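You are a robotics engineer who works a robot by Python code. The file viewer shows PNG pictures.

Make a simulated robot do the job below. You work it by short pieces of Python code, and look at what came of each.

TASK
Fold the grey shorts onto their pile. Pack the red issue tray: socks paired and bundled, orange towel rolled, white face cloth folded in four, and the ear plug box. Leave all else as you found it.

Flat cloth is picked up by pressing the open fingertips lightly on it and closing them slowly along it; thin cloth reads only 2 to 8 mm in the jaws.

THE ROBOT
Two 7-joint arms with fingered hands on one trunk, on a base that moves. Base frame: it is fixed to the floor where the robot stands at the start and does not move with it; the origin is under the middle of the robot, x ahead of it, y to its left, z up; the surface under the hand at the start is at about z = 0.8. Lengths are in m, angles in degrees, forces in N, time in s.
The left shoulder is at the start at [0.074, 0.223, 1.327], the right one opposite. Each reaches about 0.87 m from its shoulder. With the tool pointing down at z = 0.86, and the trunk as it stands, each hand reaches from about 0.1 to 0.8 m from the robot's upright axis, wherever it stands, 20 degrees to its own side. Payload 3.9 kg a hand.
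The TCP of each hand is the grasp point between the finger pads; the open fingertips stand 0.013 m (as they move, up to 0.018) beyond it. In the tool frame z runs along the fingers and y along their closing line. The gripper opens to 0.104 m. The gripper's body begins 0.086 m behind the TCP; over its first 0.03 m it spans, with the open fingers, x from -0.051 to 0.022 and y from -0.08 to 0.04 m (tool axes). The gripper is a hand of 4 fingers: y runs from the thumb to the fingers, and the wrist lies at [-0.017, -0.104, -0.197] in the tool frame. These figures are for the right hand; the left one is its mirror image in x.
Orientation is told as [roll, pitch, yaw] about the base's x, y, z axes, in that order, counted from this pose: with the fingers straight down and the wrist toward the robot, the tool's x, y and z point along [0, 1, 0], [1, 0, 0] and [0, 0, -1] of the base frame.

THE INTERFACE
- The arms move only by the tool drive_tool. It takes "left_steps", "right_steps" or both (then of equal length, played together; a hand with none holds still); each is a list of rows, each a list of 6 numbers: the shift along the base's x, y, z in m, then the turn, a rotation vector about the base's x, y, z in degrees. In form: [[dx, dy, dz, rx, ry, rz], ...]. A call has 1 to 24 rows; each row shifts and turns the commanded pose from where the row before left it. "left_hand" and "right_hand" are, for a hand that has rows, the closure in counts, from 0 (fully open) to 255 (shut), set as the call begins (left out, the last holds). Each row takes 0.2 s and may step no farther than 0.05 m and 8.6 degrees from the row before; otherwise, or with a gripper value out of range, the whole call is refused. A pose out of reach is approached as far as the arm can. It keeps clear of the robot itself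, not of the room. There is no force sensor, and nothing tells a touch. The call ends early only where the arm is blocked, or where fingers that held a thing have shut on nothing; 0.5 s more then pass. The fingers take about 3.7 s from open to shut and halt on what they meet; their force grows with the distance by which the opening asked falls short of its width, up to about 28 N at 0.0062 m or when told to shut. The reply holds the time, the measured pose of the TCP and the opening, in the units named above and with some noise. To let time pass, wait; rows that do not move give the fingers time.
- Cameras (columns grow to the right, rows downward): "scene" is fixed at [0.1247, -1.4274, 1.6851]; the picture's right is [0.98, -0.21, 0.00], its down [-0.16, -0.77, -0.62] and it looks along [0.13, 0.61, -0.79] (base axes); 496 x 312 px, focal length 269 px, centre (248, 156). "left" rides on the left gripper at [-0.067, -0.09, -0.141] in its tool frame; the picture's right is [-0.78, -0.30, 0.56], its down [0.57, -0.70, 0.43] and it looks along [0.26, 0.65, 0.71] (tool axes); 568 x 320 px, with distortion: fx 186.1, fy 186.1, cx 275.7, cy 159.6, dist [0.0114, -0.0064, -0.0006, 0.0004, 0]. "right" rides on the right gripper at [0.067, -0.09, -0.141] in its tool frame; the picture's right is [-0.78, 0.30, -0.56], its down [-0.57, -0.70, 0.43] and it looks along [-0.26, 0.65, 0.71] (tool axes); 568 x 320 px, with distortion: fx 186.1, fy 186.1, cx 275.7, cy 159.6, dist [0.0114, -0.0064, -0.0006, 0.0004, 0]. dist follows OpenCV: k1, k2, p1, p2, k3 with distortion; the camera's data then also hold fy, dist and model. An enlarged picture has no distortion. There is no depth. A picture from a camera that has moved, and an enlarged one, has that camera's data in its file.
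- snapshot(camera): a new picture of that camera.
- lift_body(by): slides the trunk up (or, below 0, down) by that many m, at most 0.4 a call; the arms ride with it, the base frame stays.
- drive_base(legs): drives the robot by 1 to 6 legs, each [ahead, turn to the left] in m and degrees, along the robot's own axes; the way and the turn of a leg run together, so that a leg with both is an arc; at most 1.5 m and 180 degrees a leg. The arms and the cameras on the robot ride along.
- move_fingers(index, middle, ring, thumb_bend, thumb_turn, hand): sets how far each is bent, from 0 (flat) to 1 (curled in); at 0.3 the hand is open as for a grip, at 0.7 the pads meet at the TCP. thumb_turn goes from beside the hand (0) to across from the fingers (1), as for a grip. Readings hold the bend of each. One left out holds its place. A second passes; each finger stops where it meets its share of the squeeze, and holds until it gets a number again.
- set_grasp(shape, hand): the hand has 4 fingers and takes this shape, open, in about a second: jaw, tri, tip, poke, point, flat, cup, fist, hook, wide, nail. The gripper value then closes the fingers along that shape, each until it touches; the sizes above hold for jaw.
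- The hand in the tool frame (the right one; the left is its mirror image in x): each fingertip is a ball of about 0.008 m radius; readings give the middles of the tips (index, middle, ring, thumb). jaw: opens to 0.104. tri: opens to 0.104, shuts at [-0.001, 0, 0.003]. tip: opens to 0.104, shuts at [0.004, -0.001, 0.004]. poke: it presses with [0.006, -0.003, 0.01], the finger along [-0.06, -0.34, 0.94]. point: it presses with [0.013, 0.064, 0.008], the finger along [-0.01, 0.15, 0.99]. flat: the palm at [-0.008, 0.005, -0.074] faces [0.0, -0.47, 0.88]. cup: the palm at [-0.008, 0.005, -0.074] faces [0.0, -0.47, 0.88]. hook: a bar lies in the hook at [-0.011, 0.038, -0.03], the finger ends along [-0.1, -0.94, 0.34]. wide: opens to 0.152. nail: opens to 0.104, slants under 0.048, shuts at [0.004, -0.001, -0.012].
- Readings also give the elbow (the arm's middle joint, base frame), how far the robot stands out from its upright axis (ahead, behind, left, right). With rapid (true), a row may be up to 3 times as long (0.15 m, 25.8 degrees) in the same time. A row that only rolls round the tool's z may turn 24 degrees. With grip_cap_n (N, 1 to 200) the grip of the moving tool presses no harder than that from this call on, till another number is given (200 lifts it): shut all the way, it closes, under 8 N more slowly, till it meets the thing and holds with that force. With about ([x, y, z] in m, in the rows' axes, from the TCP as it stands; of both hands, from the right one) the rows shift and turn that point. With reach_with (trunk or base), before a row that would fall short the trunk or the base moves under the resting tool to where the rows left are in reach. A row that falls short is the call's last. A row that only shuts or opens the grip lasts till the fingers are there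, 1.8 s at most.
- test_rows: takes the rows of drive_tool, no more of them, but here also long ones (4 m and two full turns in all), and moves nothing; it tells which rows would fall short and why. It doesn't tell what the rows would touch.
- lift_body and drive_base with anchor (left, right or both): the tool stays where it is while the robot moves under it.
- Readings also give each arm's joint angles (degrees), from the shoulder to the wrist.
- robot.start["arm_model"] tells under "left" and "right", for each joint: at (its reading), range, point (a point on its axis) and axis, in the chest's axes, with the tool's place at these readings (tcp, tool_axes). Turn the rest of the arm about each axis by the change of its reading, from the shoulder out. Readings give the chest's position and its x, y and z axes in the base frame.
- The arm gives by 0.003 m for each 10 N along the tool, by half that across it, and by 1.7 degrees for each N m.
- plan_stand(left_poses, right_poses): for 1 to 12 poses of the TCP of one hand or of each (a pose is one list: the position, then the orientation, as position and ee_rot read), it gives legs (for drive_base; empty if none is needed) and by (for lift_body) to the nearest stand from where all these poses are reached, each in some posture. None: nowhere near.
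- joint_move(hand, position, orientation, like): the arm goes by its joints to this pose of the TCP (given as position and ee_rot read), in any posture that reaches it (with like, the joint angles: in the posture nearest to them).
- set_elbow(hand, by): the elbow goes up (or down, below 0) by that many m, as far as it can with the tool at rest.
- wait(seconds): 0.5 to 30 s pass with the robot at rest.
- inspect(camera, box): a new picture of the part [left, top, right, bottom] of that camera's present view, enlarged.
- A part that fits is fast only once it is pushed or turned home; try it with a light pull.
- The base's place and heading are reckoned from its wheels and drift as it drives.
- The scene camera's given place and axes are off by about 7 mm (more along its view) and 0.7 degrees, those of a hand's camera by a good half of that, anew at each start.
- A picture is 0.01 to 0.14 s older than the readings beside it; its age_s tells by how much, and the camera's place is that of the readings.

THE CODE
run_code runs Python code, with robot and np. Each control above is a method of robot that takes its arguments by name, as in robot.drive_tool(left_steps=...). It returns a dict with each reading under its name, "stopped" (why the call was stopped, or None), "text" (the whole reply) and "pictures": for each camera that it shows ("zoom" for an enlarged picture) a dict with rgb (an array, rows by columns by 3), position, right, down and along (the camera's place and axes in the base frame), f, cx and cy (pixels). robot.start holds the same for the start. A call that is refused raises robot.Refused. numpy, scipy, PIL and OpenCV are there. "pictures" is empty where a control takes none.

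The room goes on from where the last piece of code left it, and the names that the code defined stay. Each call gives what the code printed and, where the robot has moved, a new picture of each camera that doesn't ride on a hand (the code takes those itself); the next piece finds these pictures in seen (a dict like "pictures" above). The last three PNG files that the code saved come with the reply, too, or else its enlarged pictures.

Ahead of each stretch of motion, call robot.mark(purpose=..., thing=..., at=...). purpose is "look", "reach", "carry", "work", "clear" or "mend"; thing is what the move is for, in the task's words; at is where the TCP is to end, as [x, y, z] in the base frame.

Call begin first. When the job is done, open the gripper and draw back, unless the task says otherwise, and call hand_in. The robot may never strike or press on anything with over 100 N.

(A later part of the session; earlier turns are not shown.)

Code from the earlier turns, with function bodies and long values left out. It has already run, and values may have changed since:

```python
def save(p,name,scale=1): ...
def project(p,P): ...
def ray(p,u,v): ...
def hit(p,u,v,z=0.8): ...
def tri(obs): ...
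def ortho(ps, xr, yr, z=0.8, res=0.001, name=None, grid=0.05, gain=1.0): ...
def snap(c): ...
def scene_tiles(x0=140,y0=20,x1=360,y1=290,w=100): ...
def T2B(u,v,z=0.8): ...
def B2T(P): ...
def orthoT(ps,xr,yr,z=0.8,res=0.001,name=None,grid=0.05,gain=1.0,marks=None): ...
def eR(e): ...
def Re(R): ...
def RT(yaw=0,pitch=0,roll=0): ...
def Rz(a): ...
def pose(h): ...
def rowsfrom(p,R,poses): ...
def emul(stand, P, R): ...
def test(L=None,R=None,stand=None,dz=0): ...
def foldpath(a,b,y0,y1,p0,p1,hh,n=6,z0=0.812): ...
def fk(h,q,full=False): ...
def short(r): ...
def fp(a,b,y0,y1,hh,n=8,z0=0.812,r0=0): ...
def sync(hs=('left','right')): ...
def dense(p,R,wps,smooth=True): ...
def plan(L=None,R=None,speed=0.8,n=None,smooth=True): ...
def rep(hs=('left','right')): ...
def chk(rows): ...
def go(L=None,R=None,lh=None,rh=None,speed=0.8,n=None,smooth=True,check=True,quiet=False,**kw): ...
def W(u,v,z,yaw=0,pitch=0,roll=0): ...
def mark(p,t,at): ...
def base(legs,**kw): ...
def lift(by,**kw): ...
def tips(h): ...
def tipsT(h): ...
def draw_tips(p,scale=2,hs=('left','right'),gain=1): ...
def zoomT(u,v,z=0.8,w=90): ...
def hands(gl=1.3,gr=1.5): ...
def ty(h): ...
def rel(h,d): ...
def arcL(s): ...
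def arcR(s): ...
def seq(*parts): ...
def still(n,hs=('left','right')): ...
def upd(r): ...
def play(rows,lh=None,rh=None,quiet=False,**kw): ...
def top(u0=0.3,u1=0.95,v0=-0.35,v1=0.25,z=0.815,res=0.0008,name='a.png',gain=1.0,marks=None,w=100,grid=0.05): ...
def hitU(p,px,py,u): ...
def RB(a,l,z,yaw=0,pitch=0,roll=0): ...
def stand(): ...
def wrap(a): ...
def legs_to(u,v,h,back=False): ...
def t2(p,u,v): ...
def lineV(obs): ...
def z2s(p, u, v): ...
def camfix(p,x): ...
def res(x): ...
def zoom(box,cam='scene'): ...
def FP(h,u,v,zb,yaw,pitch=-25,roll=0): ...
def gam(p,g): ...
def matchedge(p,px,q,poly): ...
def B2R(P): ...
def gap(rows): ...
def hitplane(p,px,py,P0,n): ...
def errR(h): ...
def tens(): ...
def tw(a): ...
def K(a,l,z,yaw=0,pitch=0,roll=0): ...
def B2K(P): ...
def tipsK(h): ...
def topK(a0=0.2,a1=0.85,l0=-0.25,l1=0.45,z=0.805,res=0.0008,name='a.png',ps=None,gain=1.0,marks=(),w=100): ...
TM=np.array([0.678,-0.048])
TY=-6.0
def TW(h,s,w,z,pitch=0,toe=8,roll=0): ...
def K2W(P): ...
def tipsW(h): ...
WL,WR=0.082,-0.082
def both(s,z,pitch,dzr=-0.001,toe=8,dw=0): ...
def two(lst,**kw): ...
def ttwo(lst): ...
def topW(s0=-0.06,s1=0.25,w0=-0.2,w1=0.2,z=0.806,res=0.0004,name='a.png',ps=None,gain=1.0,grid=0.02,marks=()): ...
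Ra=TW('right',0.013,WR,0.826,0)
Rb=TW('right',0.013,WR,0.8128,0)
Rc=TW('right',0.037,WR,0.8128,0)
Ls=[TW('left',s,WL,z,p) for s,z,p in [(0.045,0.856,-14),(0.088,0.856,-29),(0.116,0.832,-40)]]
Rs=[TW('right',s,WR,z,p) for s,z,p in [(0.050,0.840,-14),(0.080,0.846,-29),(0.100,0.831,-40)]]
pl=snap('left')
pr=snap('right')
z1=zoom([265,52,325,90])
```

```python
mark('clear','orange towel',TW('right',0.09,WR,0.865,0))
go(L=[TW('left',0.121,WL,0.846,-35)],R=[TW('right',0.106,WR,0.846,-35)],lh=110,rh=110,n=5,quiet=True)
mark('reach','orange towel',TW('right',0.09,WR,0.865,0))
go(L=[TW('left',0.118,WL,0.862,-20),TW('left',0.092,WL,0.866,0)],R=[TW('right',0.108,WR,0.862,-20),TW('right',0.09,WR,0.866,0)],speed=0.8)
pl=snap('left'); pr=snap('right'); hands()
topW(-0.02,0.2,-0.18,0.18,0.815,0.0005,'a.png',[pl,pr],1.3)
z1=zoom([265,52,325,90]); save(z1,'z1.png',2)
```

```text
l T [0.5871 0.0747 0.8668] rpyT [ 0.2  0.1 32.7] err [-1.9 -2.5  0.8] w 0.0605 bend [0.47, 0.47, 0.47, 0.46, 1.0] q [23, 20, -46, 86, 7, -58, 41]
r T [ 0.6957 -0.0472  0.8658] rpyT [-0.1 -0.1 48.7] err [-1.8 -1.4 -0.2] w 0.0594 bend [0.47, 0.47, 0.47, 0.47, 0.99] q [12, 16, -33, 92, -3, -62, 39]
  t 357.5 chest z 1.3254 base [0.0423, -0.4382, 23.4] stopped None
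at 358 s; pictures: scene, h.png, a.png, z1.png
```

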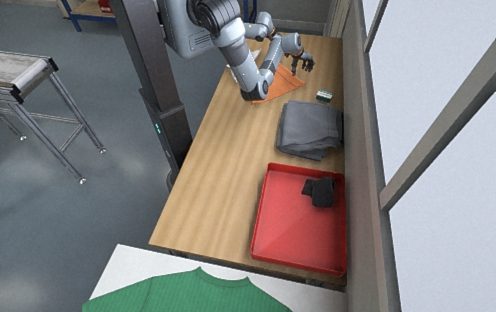

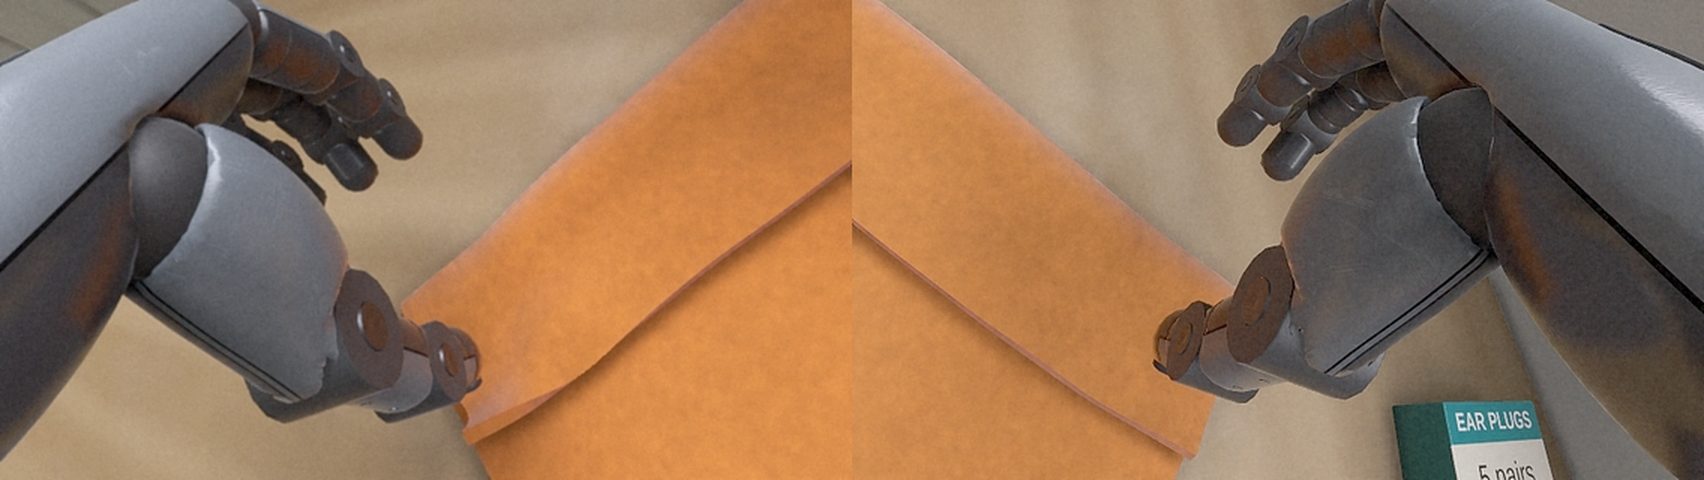

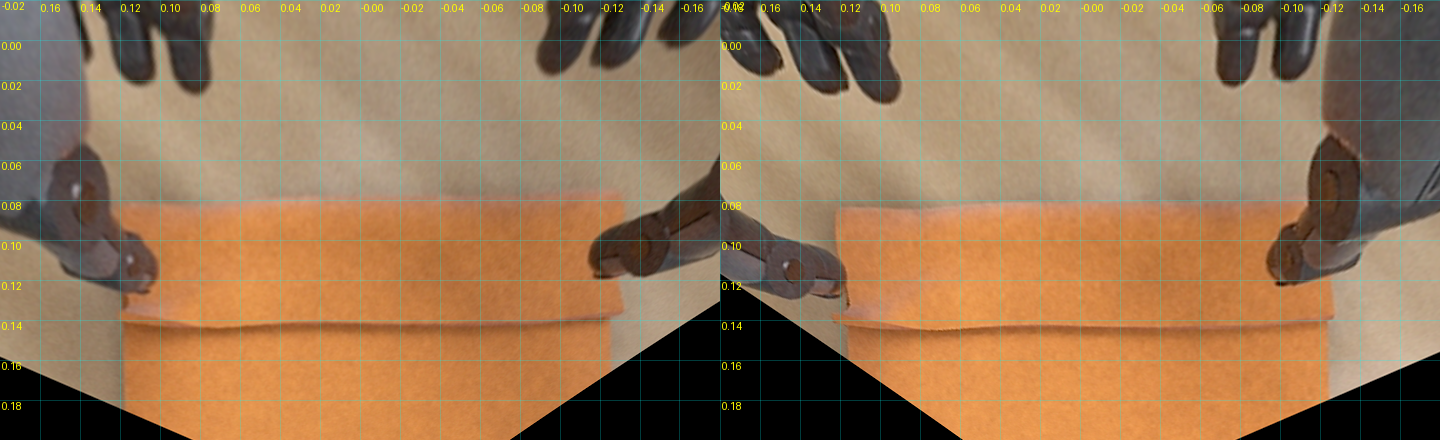

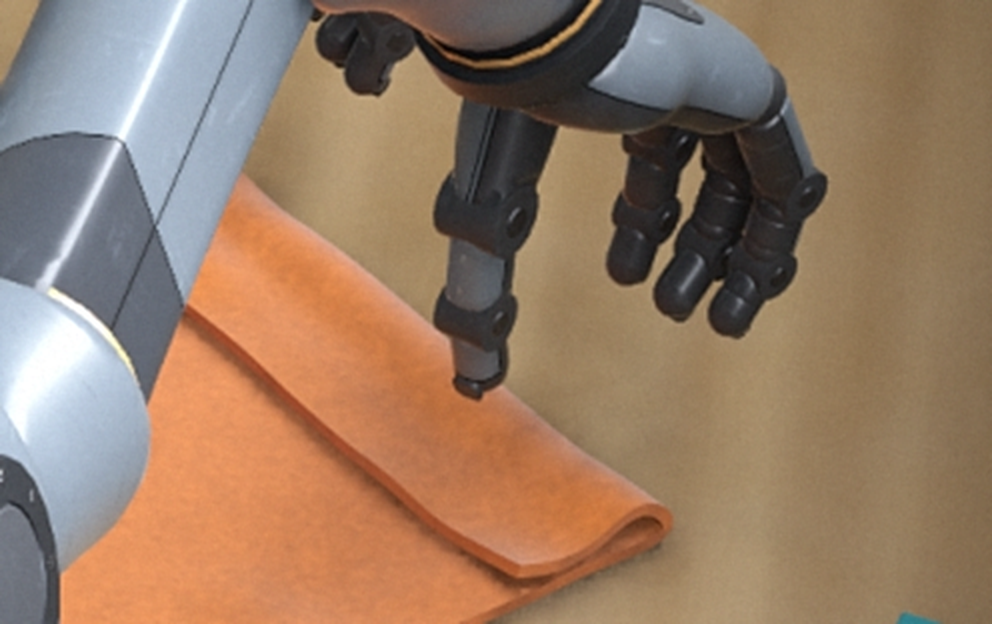

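```python
WL,WR=0.076,-0.080
def both(s,z,pitch,dzr=-0.0025,toe=7,dw=0):
    return TW('left',s,WL+dw,z,pitch,toe),TW('right',s,WR-dw,z+dzr,pitch,toe)
print(ttwo([(0.11,0.84,0),(0.11,0.8205,0),(0.10,0.8205,0)]))
mark('reach','orange towel',both(0.11,0.8205,0)[1])
two([(0.110,0.845,0),(0.110,0.8205,0)],lh=78,rh=78,speed=0.5,quiet=True)
print(tipsW('left'));print(tipsW('right'))
mark('work','orange towel',both(0.10,0.8205,0)[1])
two([(0.100,0.8205,0)],lh=168,rh=168,n=7)
print(tipsW('left'));print(tipsW('right'))
pl=snap('left'); pr=snap('right'); save(pl,'l.png',2); save(pr,'r.png',2)
z1=zoom([265,52,325,90]); save(z1,'z1.png',2)
```

```text
[[0.0716 0.0593 0.8162]
 [0.069  0.0806 0.8169]
 [0.0653 0.1019 0.821 ]
 [0.158  0.0805 0.8187]]
[[ 0.0692 -0.0628  0.8135]
 [ 0.0661 -0.0855  0.8146]
 [ 0.0629 -0.1077  0.8189]
 [ 0.1553 -0.0854  0.815 ]]
l T [0.5855 0.0654 0.8214] rpyT [ 0.1  0.2 33.6] err [-1.4 -2.1  0.9] w 0.0212 bend [0.64, 0.64, 0.68, 0.6, 1.0] q [22, 17, -48, 79, 2, -52, 44]
r T [ 0.6873 -0.0523  0.8185] rpyT [-0.1  0.  47.9] err [-1.3 -1.5  0.5] w 0.021 bend [0.65, 0.65, 0.68, 0.6, 1.0] q [10, 15, -35, 85, -6, -55, 43]
  t 361.6 chest z 1.3257 base [0.0423, -0.4382, 23.4] stopped None
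[[0.088  0.0656 0.8167]
 [0.0847 0.0843 0.8172]
 [0.0882 0.1037 0.8214]
 [0.1245 0.0784 0.8176]]
[[ 0.0876 -0.0701  0.8152]
 [ 0.0857 -0.0895  0.815 ]
 [ 0.0885 -0.1096  0.8189]
 [ 0.1217 -0.0822  0.8159]]
at 362 s; pictures: scene, l.png, r.png, z1.png
```

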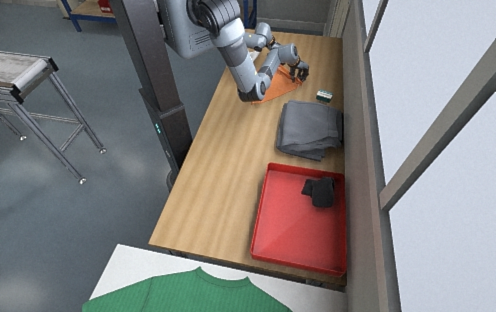

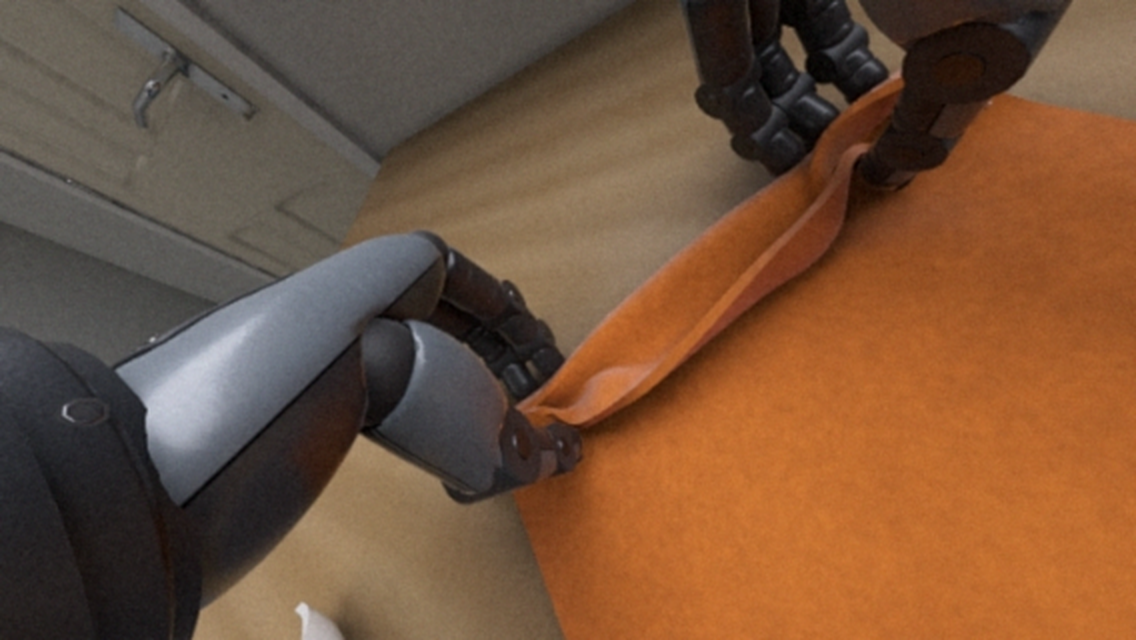

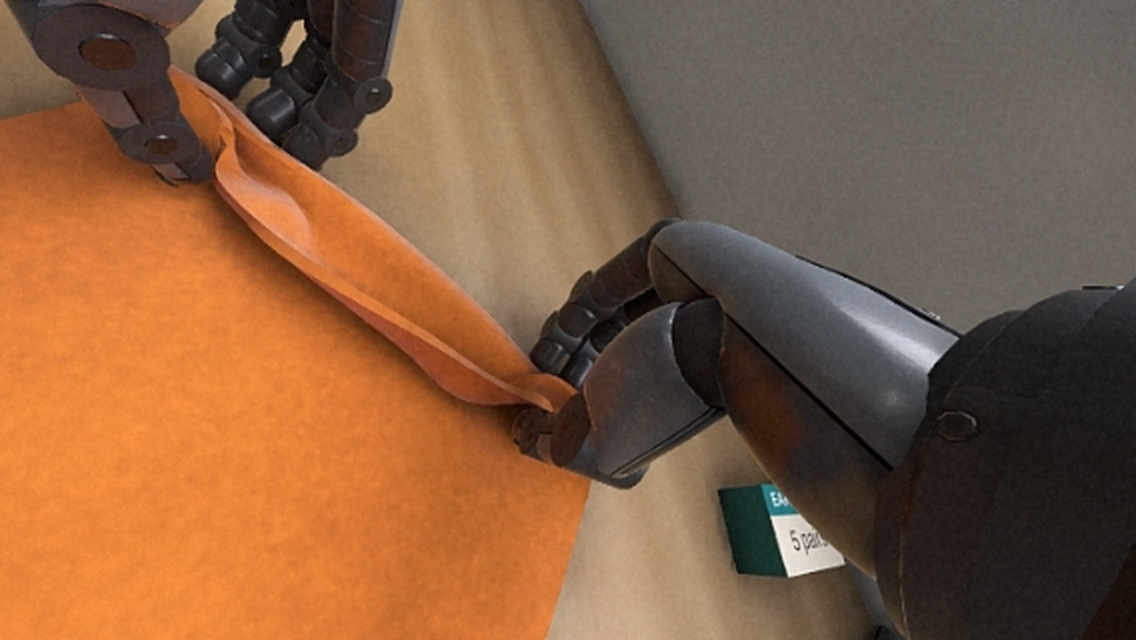

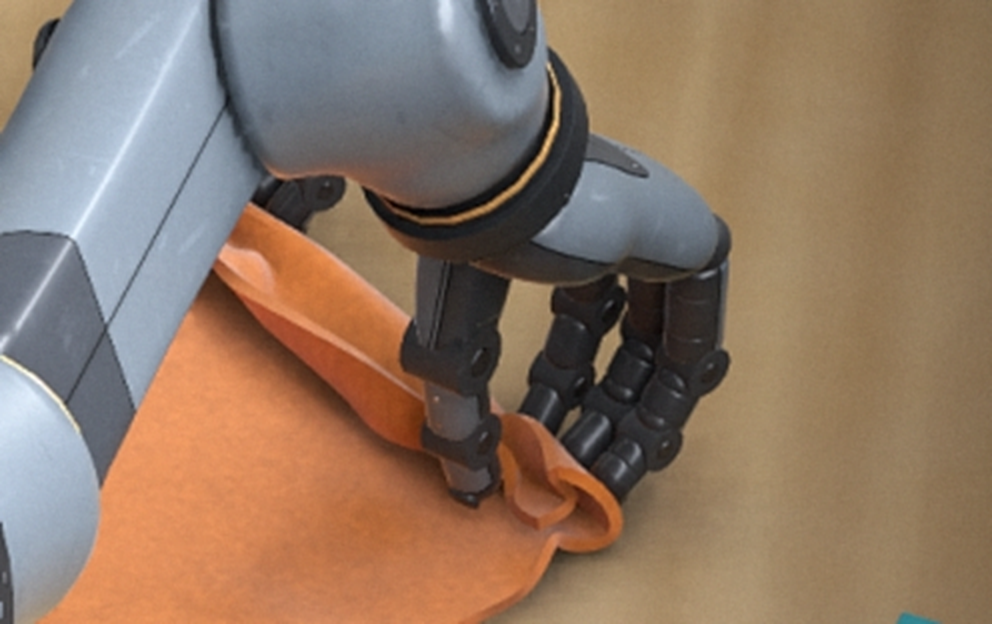

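```python
mark('work','orange towel',both(0.138,0.834,-42)[1])
two([(0.107,0.8205,0)],lh=255,rh=255,n=5,grip_cap_n=9,quiet=True)
print(tipsW('left'));print(tipsW('right'))
two([(0.113,0.834,-15),(0.127,0.840,-30),(0.140,0.835,-42)],speed=0.5)
print(tipsW('left'));print(tipsW('right'))
pl=snap('left'); pr=snap('right'); save(pl,'l.png',2); save(pr,'r.png',2)
z1=zoom([260,55,320,93]); save(z1,'z1.png',2)
```

```text
[[0.0995 0.0658 0.8172]
 [0.0985 0.0852 0.8179]
 [0.0988 0.1048 0.8208]
 [0.1215 0.0768 0.8197]]
[[ 0.1006 -0.0711  0.8157]
 [ 0.0967 -0.0897  0.8148]
 [ 0.0981 -0.1089  0.818 ]
 [ 0.122  -0.081   0.8173]]
l T [0.5551 0.0402 0.8354] rpyT [  0.3 -42.   33.5] err [-1.5 -1.2  0.4] w 0.0061 bend [0.69, 0.69, 0.71, 0.66, 1.0] q [2, 22, -43, 74, -104, -28, 131]
r T [ 0.657  -0.0778  0.8326] rpyT [  0.3 -42.   47.5] err [-1.3 -0.9  0.1] w 0.0132 bend [0.69, 0.68, 0.7, 0.64, 1.0] q [-6, 20, -36, 78, -102, -32, 127]
  t 365.8 chest z 1.3256 base [0.0423, -0.4382, 23.4] stopped None
[[0.1327 0.0664 0.839 ]
 [0.1324 0.0855 0.8381]
 [0.1359 0.1057 0.8381]
 [0.1489 0.0768 0.8257]]
[[ 0.1327 -0.0704  0.8378]
 [ 0.1295 -0.0895  0.8372]
 [ 0.1321 -0.1088  0.8368]
 [ 0.1495 -0.0813  0.8239]]
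at 366 s; pictures: scene, l.png, r.png, z1.png
```

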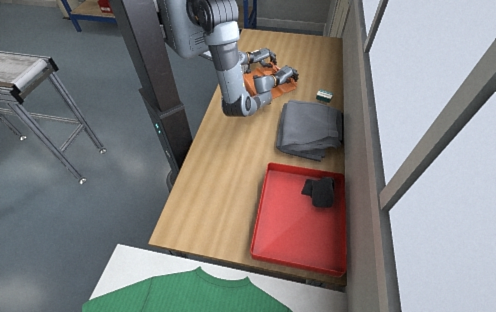

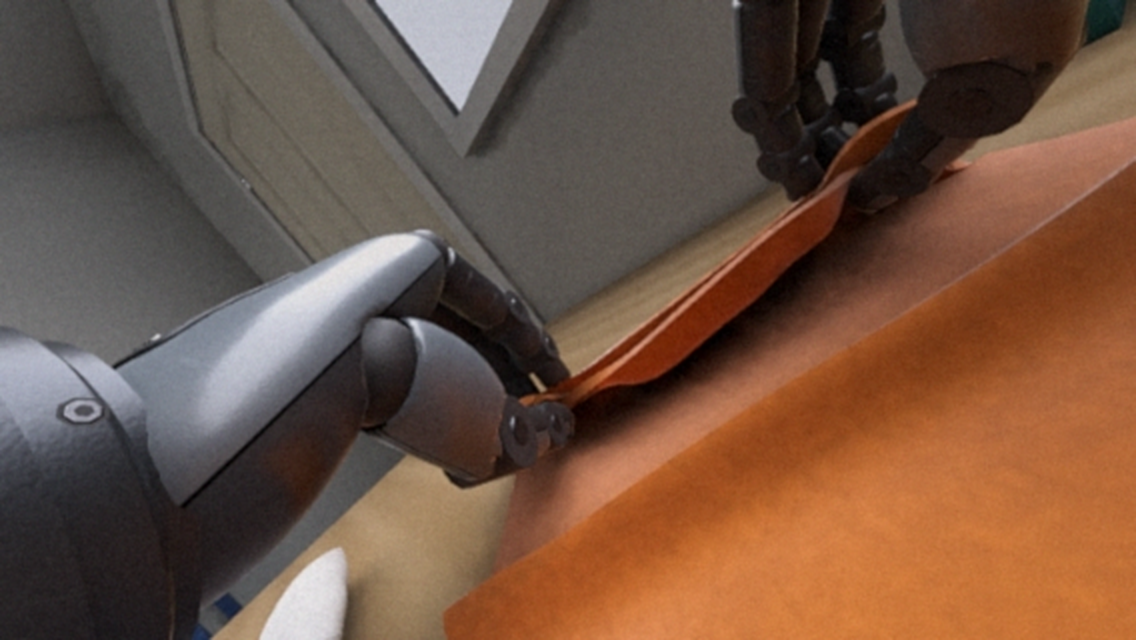

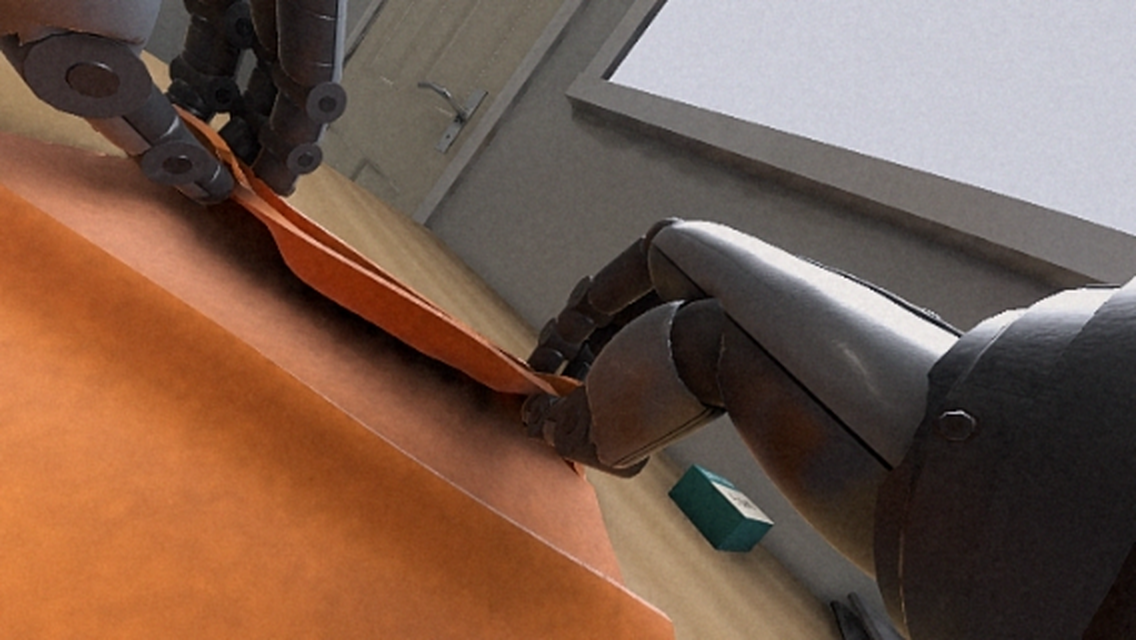

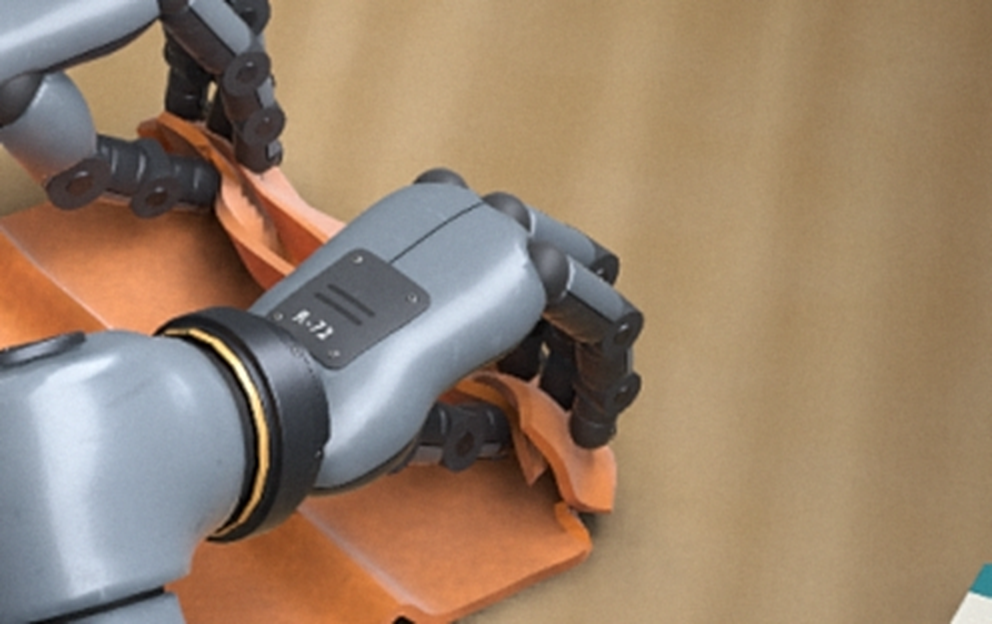

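```python
z1=zoom([278,72,306,92]); save(z1,'z1.png',2)
z2=zoom([220,170,340,270],'right'); save(z2,'z2.png',2)
topK(0.2,0.75,-0.3,0.3,0.81,res=0.0006,name='k.png')
```

```text
at 366 s; pictures: z1.png, z2.png, k.png
```

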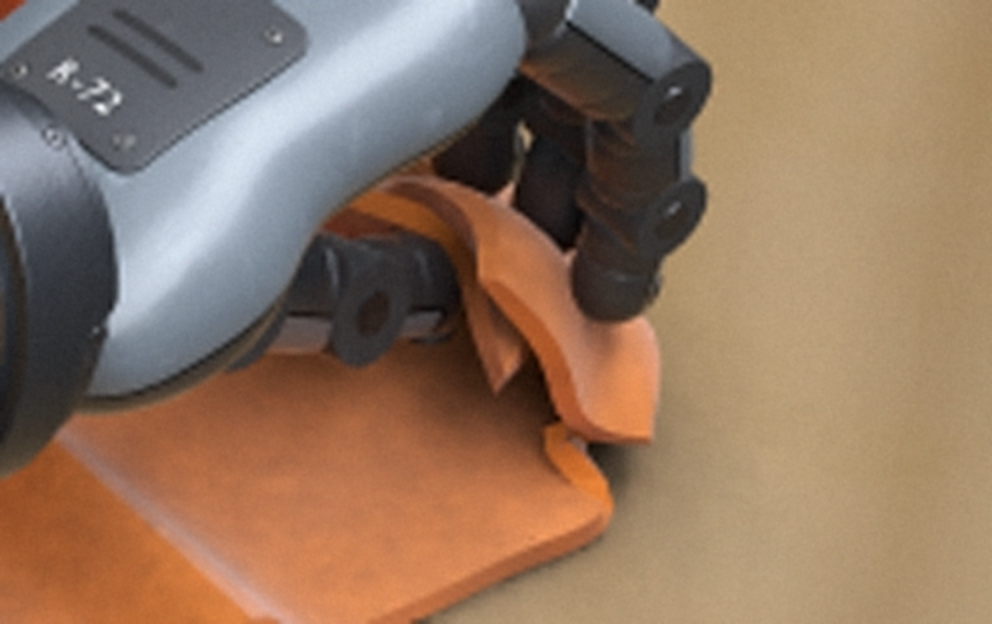

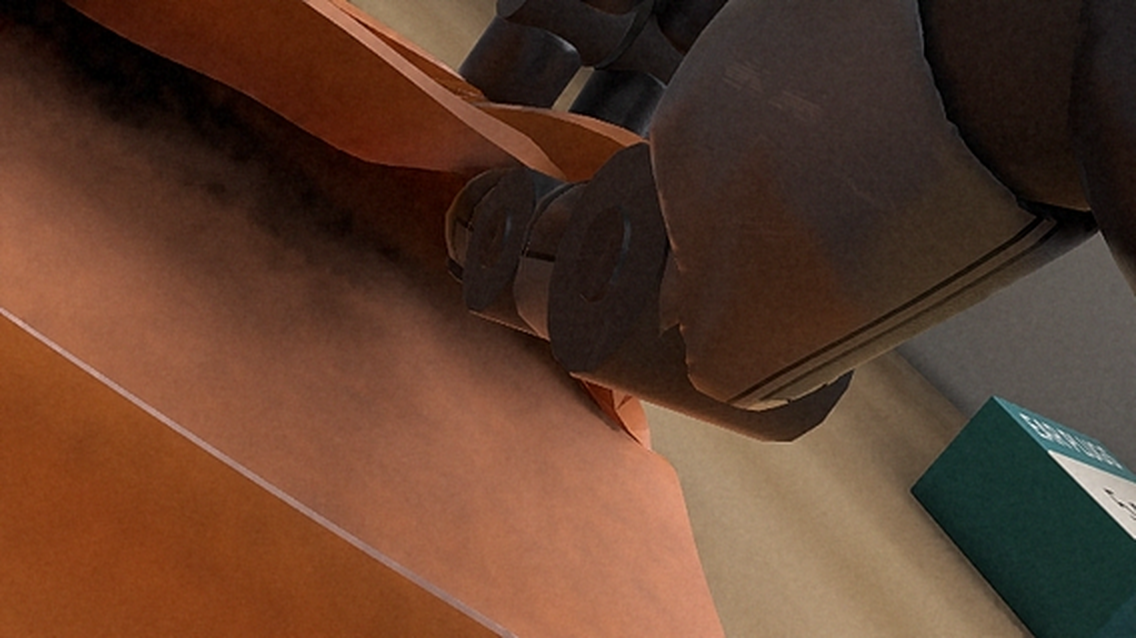

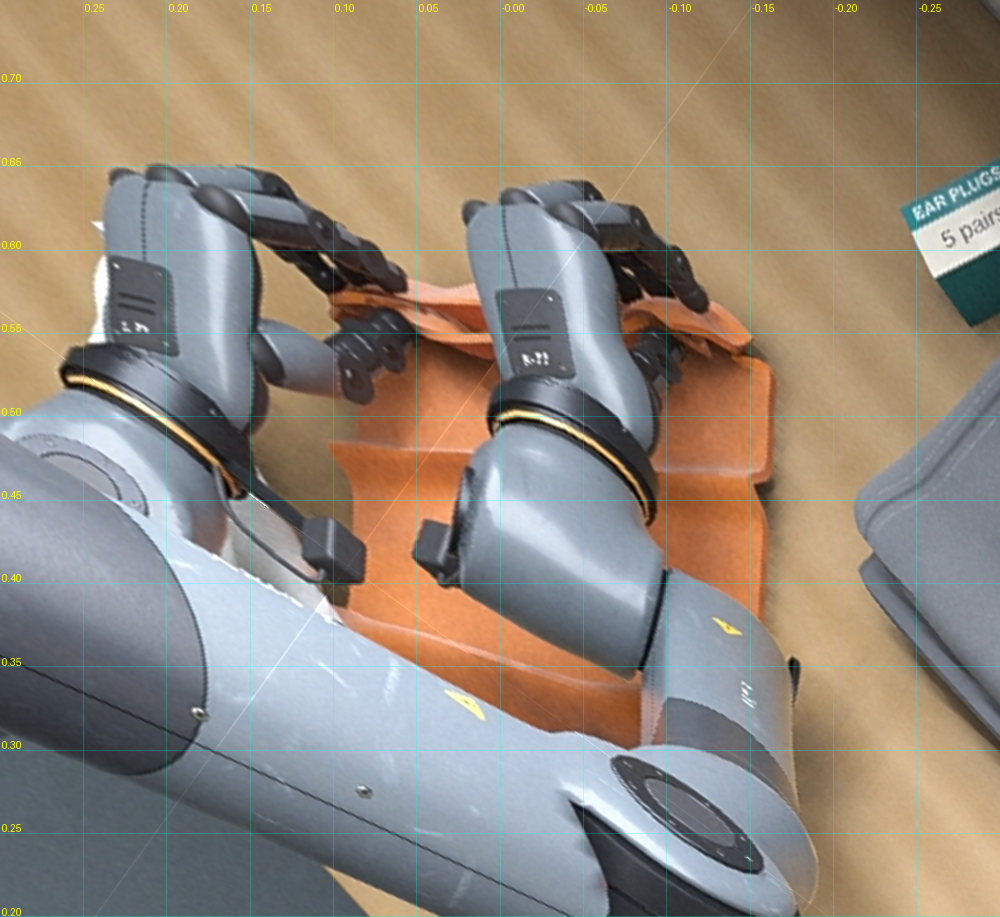

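```python
mark('mend','orange towel',both(0.112,0.868,-36)[1])
two([(0.118,0.85,-40),(0.110,0.868,-36)],speed=0.45)
pl=snap('left'); pr=snap('right'); save(pl,'l.png',2); save(pr,'r.png',2)
z1=zoom([260,55,320,93]); save(z1,'z1.png',2)
```

```text
l T [0.577  0.059  0.8692] rpyT [  0.1 -36.2  33.6] err [-2.3 -2.   1.2] w 0.0061 bend [0.69, 0.7, 0.71, 0.66, 1.0] q [-2, 11, -32, 79, -81, -16, 95]
r T [ 0.6798 -0.0587  0.8657] rpyT [  0.2 -36.3  47.5] err [-1.3 -1.4  0.2] w 0.013 bend [0.69, 0.68, 0.7, 0.64, 1.0] q [-8, 12, -27, 84, -84, -22, 98]
  t 367.5 chest z 1.3256 base [0.0423, -0.4382, 23.4] stopped None
at 368 s; pictures: scene, l.png, r.png, z1.png
```

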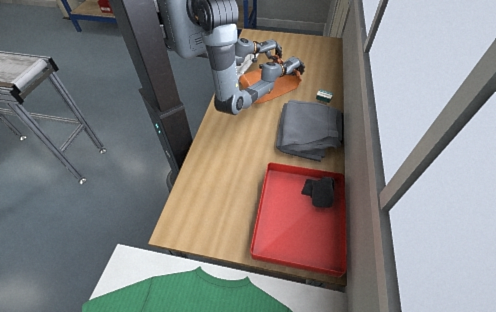

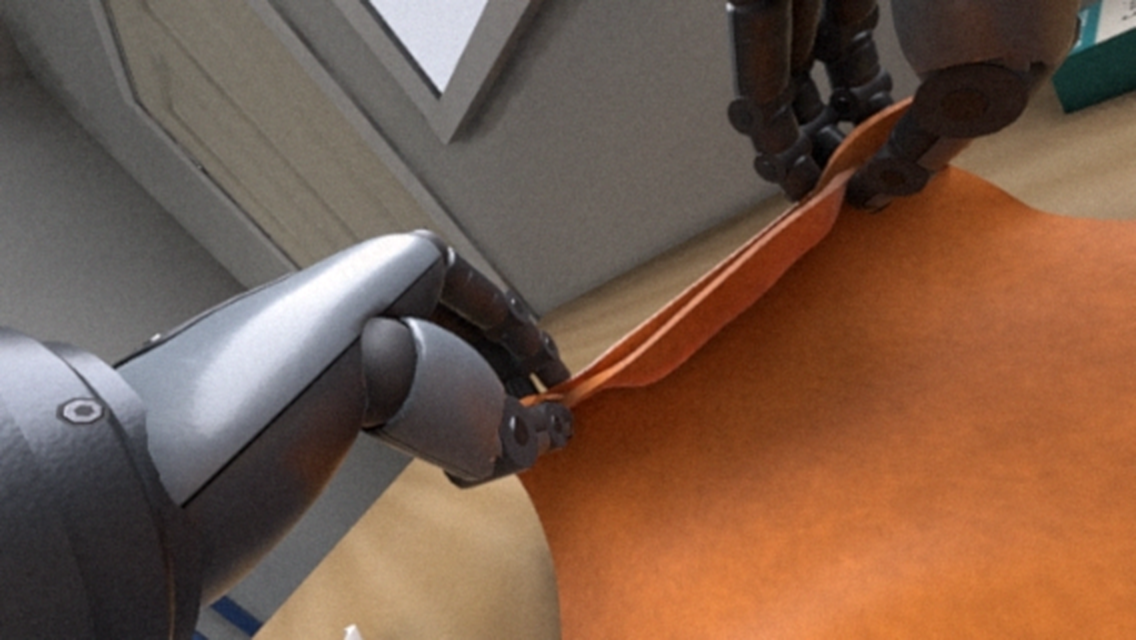

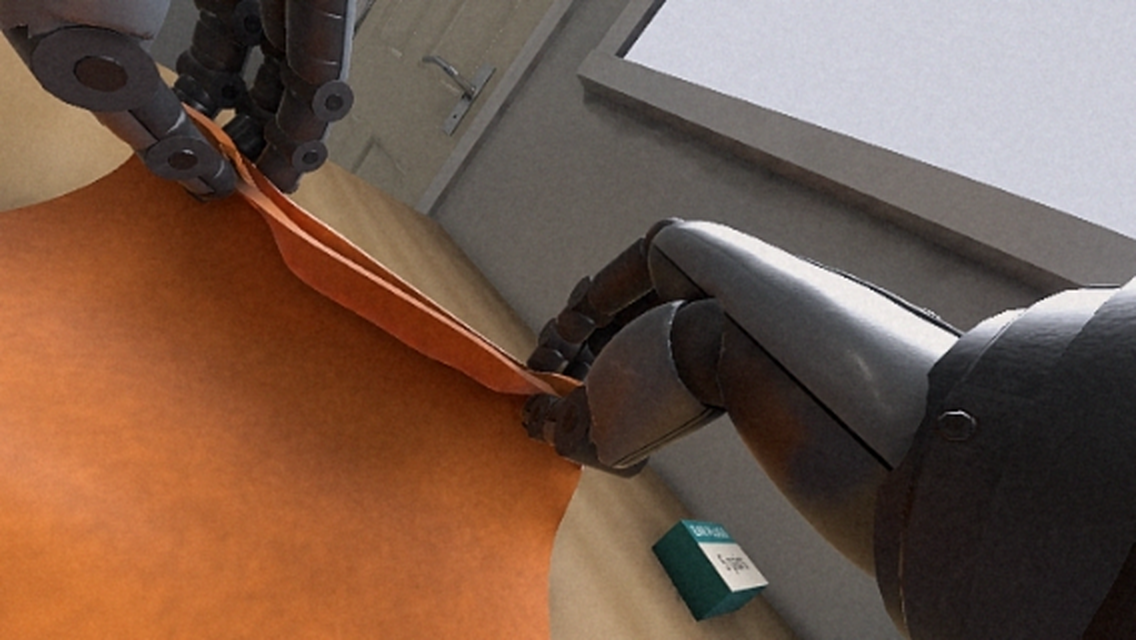

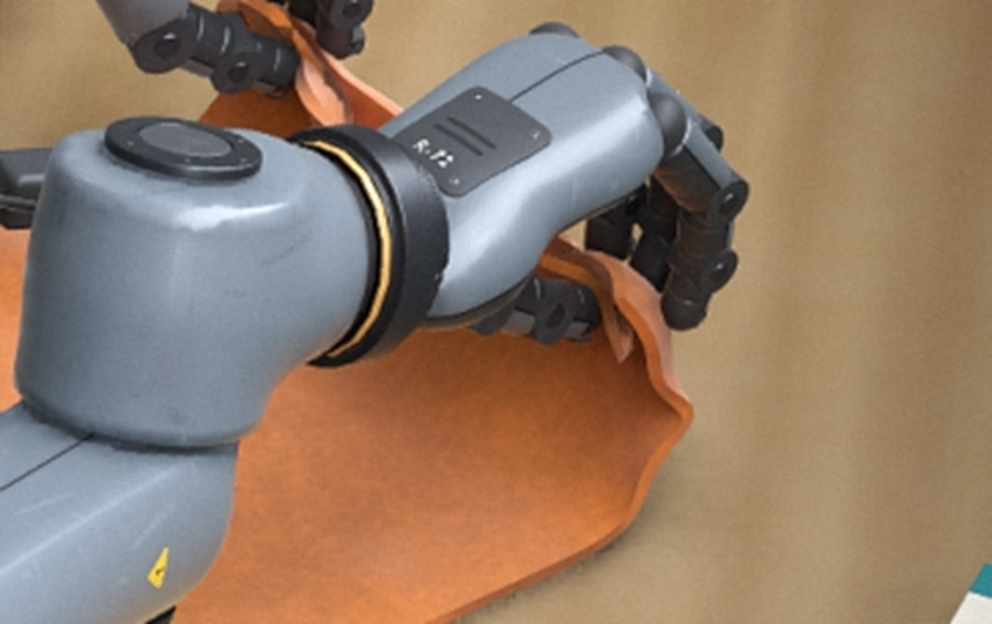

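```python
mark('work','orange towel',both(0.152,0.836,-43)[1])
two([(0.136,0.860,-41),(0.152,0.836,-43)],speed=0.35)
pl=snap('left'); pr=snap('right'); hands()
z1=zoom([260,55,320,93]); save(z1,'z1.png',2)
```

```text
l T [0.5452 0.0309 0.8373] rpyT [  0.3 -43.1  33.7] err [-2.3 -2.7  1.3] w 0.0061 bend [0.69, 0.7, 0.71, 0.66, 1.0] q [0, 22, -43, 76, -106, -29, 132]
r T [ 0.6478 -0.0862  0.8335] rpyT [  0.5 -43.1  47.8] err [-1.4 -1.5  0. ] w 0.013 bend [0.69, 0.68, 0.7, 0.64, 1.0] q [-8, 21, -37, 79, -105, -33, 130]
  t 368.9 chest z 1.3256 base [0.0423, -0.4382, 23.4] stopped None
at 369 s; pictures: scene, h.png, z1.png
```

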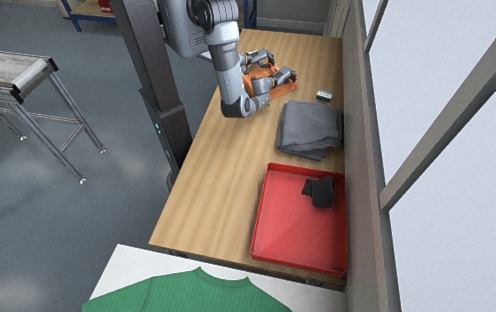

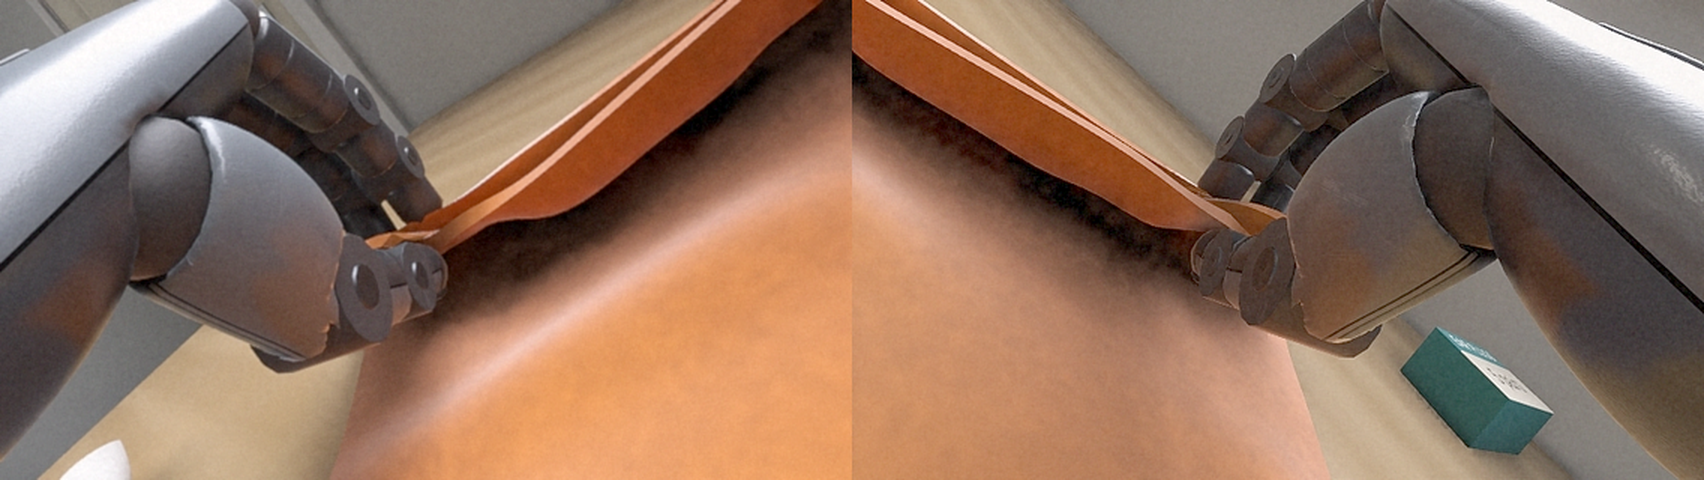

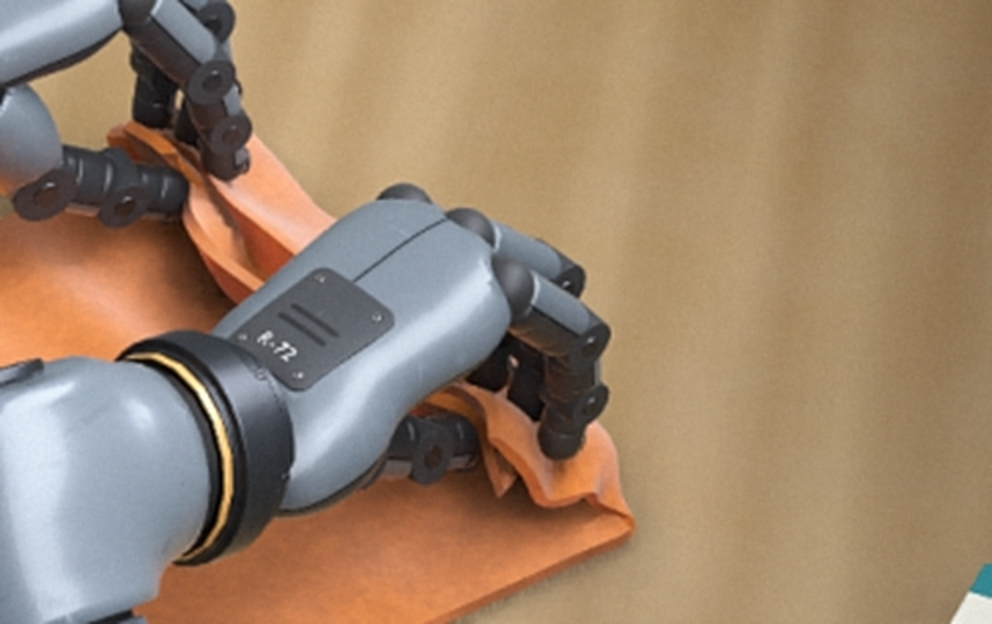

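```python
mark('clear','orange towel',both(0.15,0.868,0)[1])
two([(0.180,0.833,-15)],lh=150,rh=150,n=6,quiet=True,smooth=False)
two([(0.178,0.855,-8),(0.155,0.870,0)],lh=100,rh=100,speed=0.6)
pl=snap('left'); pr=snap('right'); hands()
topW(0.06,0.28,-0.18,0.18,0.815,0.0005,'a.png',[pl,pr],1.3)
z1=zoom([260,55,320,93]); save(z1,'z1.png',2)
```

```text
l T [0.5435 0.0296 0.8702] rpyT [ 0.2  0.  33.7] err [-1.7 -2.   0.2] w 0.0636 bend [0.46, 0.46, 0.46, 0.45, 1.0] q [12, 19, -45, 98, -2, -63, 40]
r T [ 0.6455 -0.0881  0.8669] rpyT [ 0.2 -0.1 47.5] err [-1.5 -1.4 -0.6] w 0.0615 bend [0.46, 0.46, 0.45, 0.47, 0.99] q [1, 16, -35, 103, -10, -65, 41]
  t 372.4 chest z 1.3257 base [0.0423, -0.4382, 23.4] stopped None
at 372 s; pictures: scene, h.png, a.png, z1.png
```

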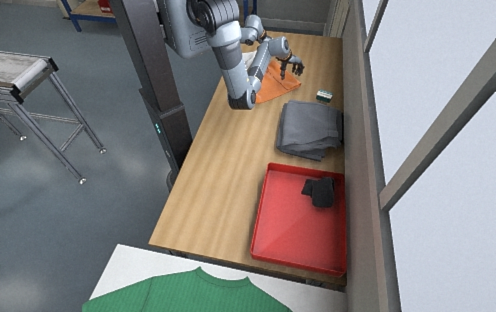

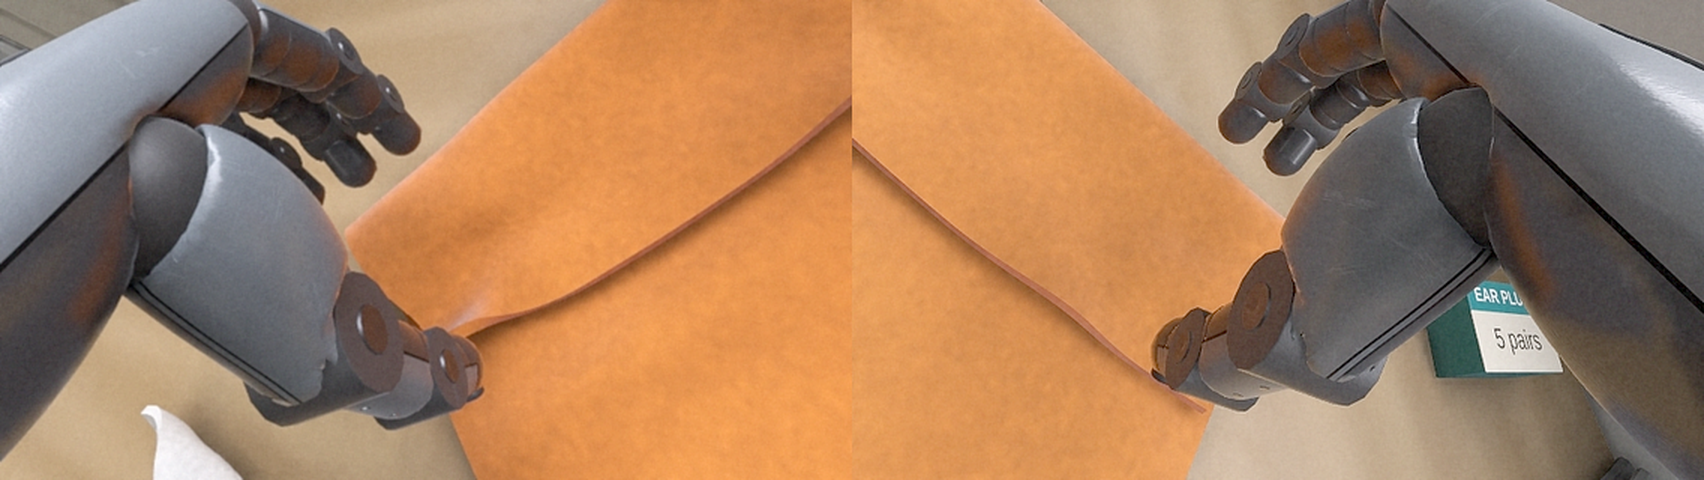

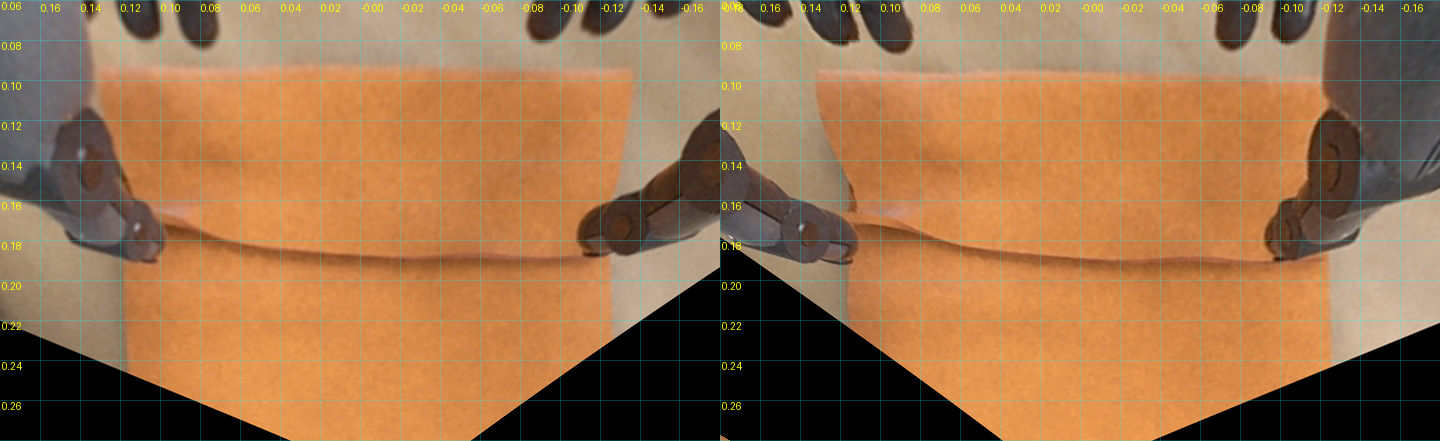

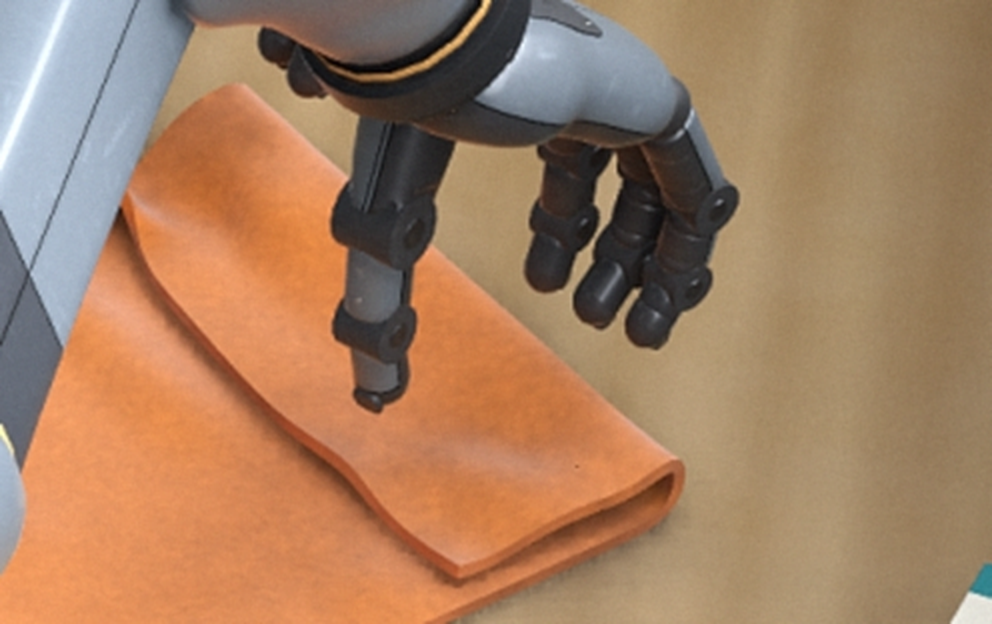

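```python
mark('mend','orange towel',both(0.082,0.8205,0)[1])
two([(0.144,0.850,0),(0.144,0.8205,0)],lh=0,rh=0,n=7,quiet=True)
print(tipsW('left'));print(tipsW('right'))
two([(0.080,0.8205,0)],lh=90,rh=90,n=8)
print(tipsW('left'));print(tipsW('right'))
pl=snap('left'); pr=snap('right'); hands()
topW(0.0,0.22,-0.18,0.18,0.815,0.0005,'a.png',[pl,pr],1.3)
z1=zoom([265,52,325,90]); save(z1,'z1.png',2)
```

```text
[[0.0908 0.0561 0.8176]
 [0.0862 0.0791 0.8168]
 [0.0846 0.1034 0.8214]
 [0.2066 0.0824 0.8197]]
[[ 0.0902 -0.0607  0.8162]
 [ 0.0862 -0.0837  0.815 ]
 [ 0.0826 -0.107   0.8177]
 [ 0.2055 -0.0874  0.8179]]
l T [0.6005 0.078  0.8212] rpyT [ 0.2  0.1 33.6] err [-1.6 -2.5  0.7] w 0.0678 bend [0.44, 0.44, 0.44, 0.44, 0.99] q [23, 12, -44, 74, 2, -51, 39]
r T [ 0.7028 -0.0389  0.8185] rpyT [ 0.2  0.  47.7] err [-1.  -1.1  0.5] w 0.0685 bend [0.44, 0.44, 0.44, 0.44, 0.99] q [13, 13, -34, 81, -5, -54, 41]
  t 377.1 chest z 1.3255 base [0.0423, -0.4382, 23.4] stopped None
[[0.0437 0.0585 0.8172]
 [0.041  0.081  0.8168]
 [0.0385 0.1035 0.8208]
 [0.1253 0.0801 0.8186]]
[[ 0.0421 -0.0642  0.8151]
 [ 0.0396 -0.086   0.814 ]
 [ 0.0365 -0.1076  0.8189]
 [ 0.1233 -0.086   0.8149]]
at 377 s; pictures: scene, h.png, a.png, z1.png
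```

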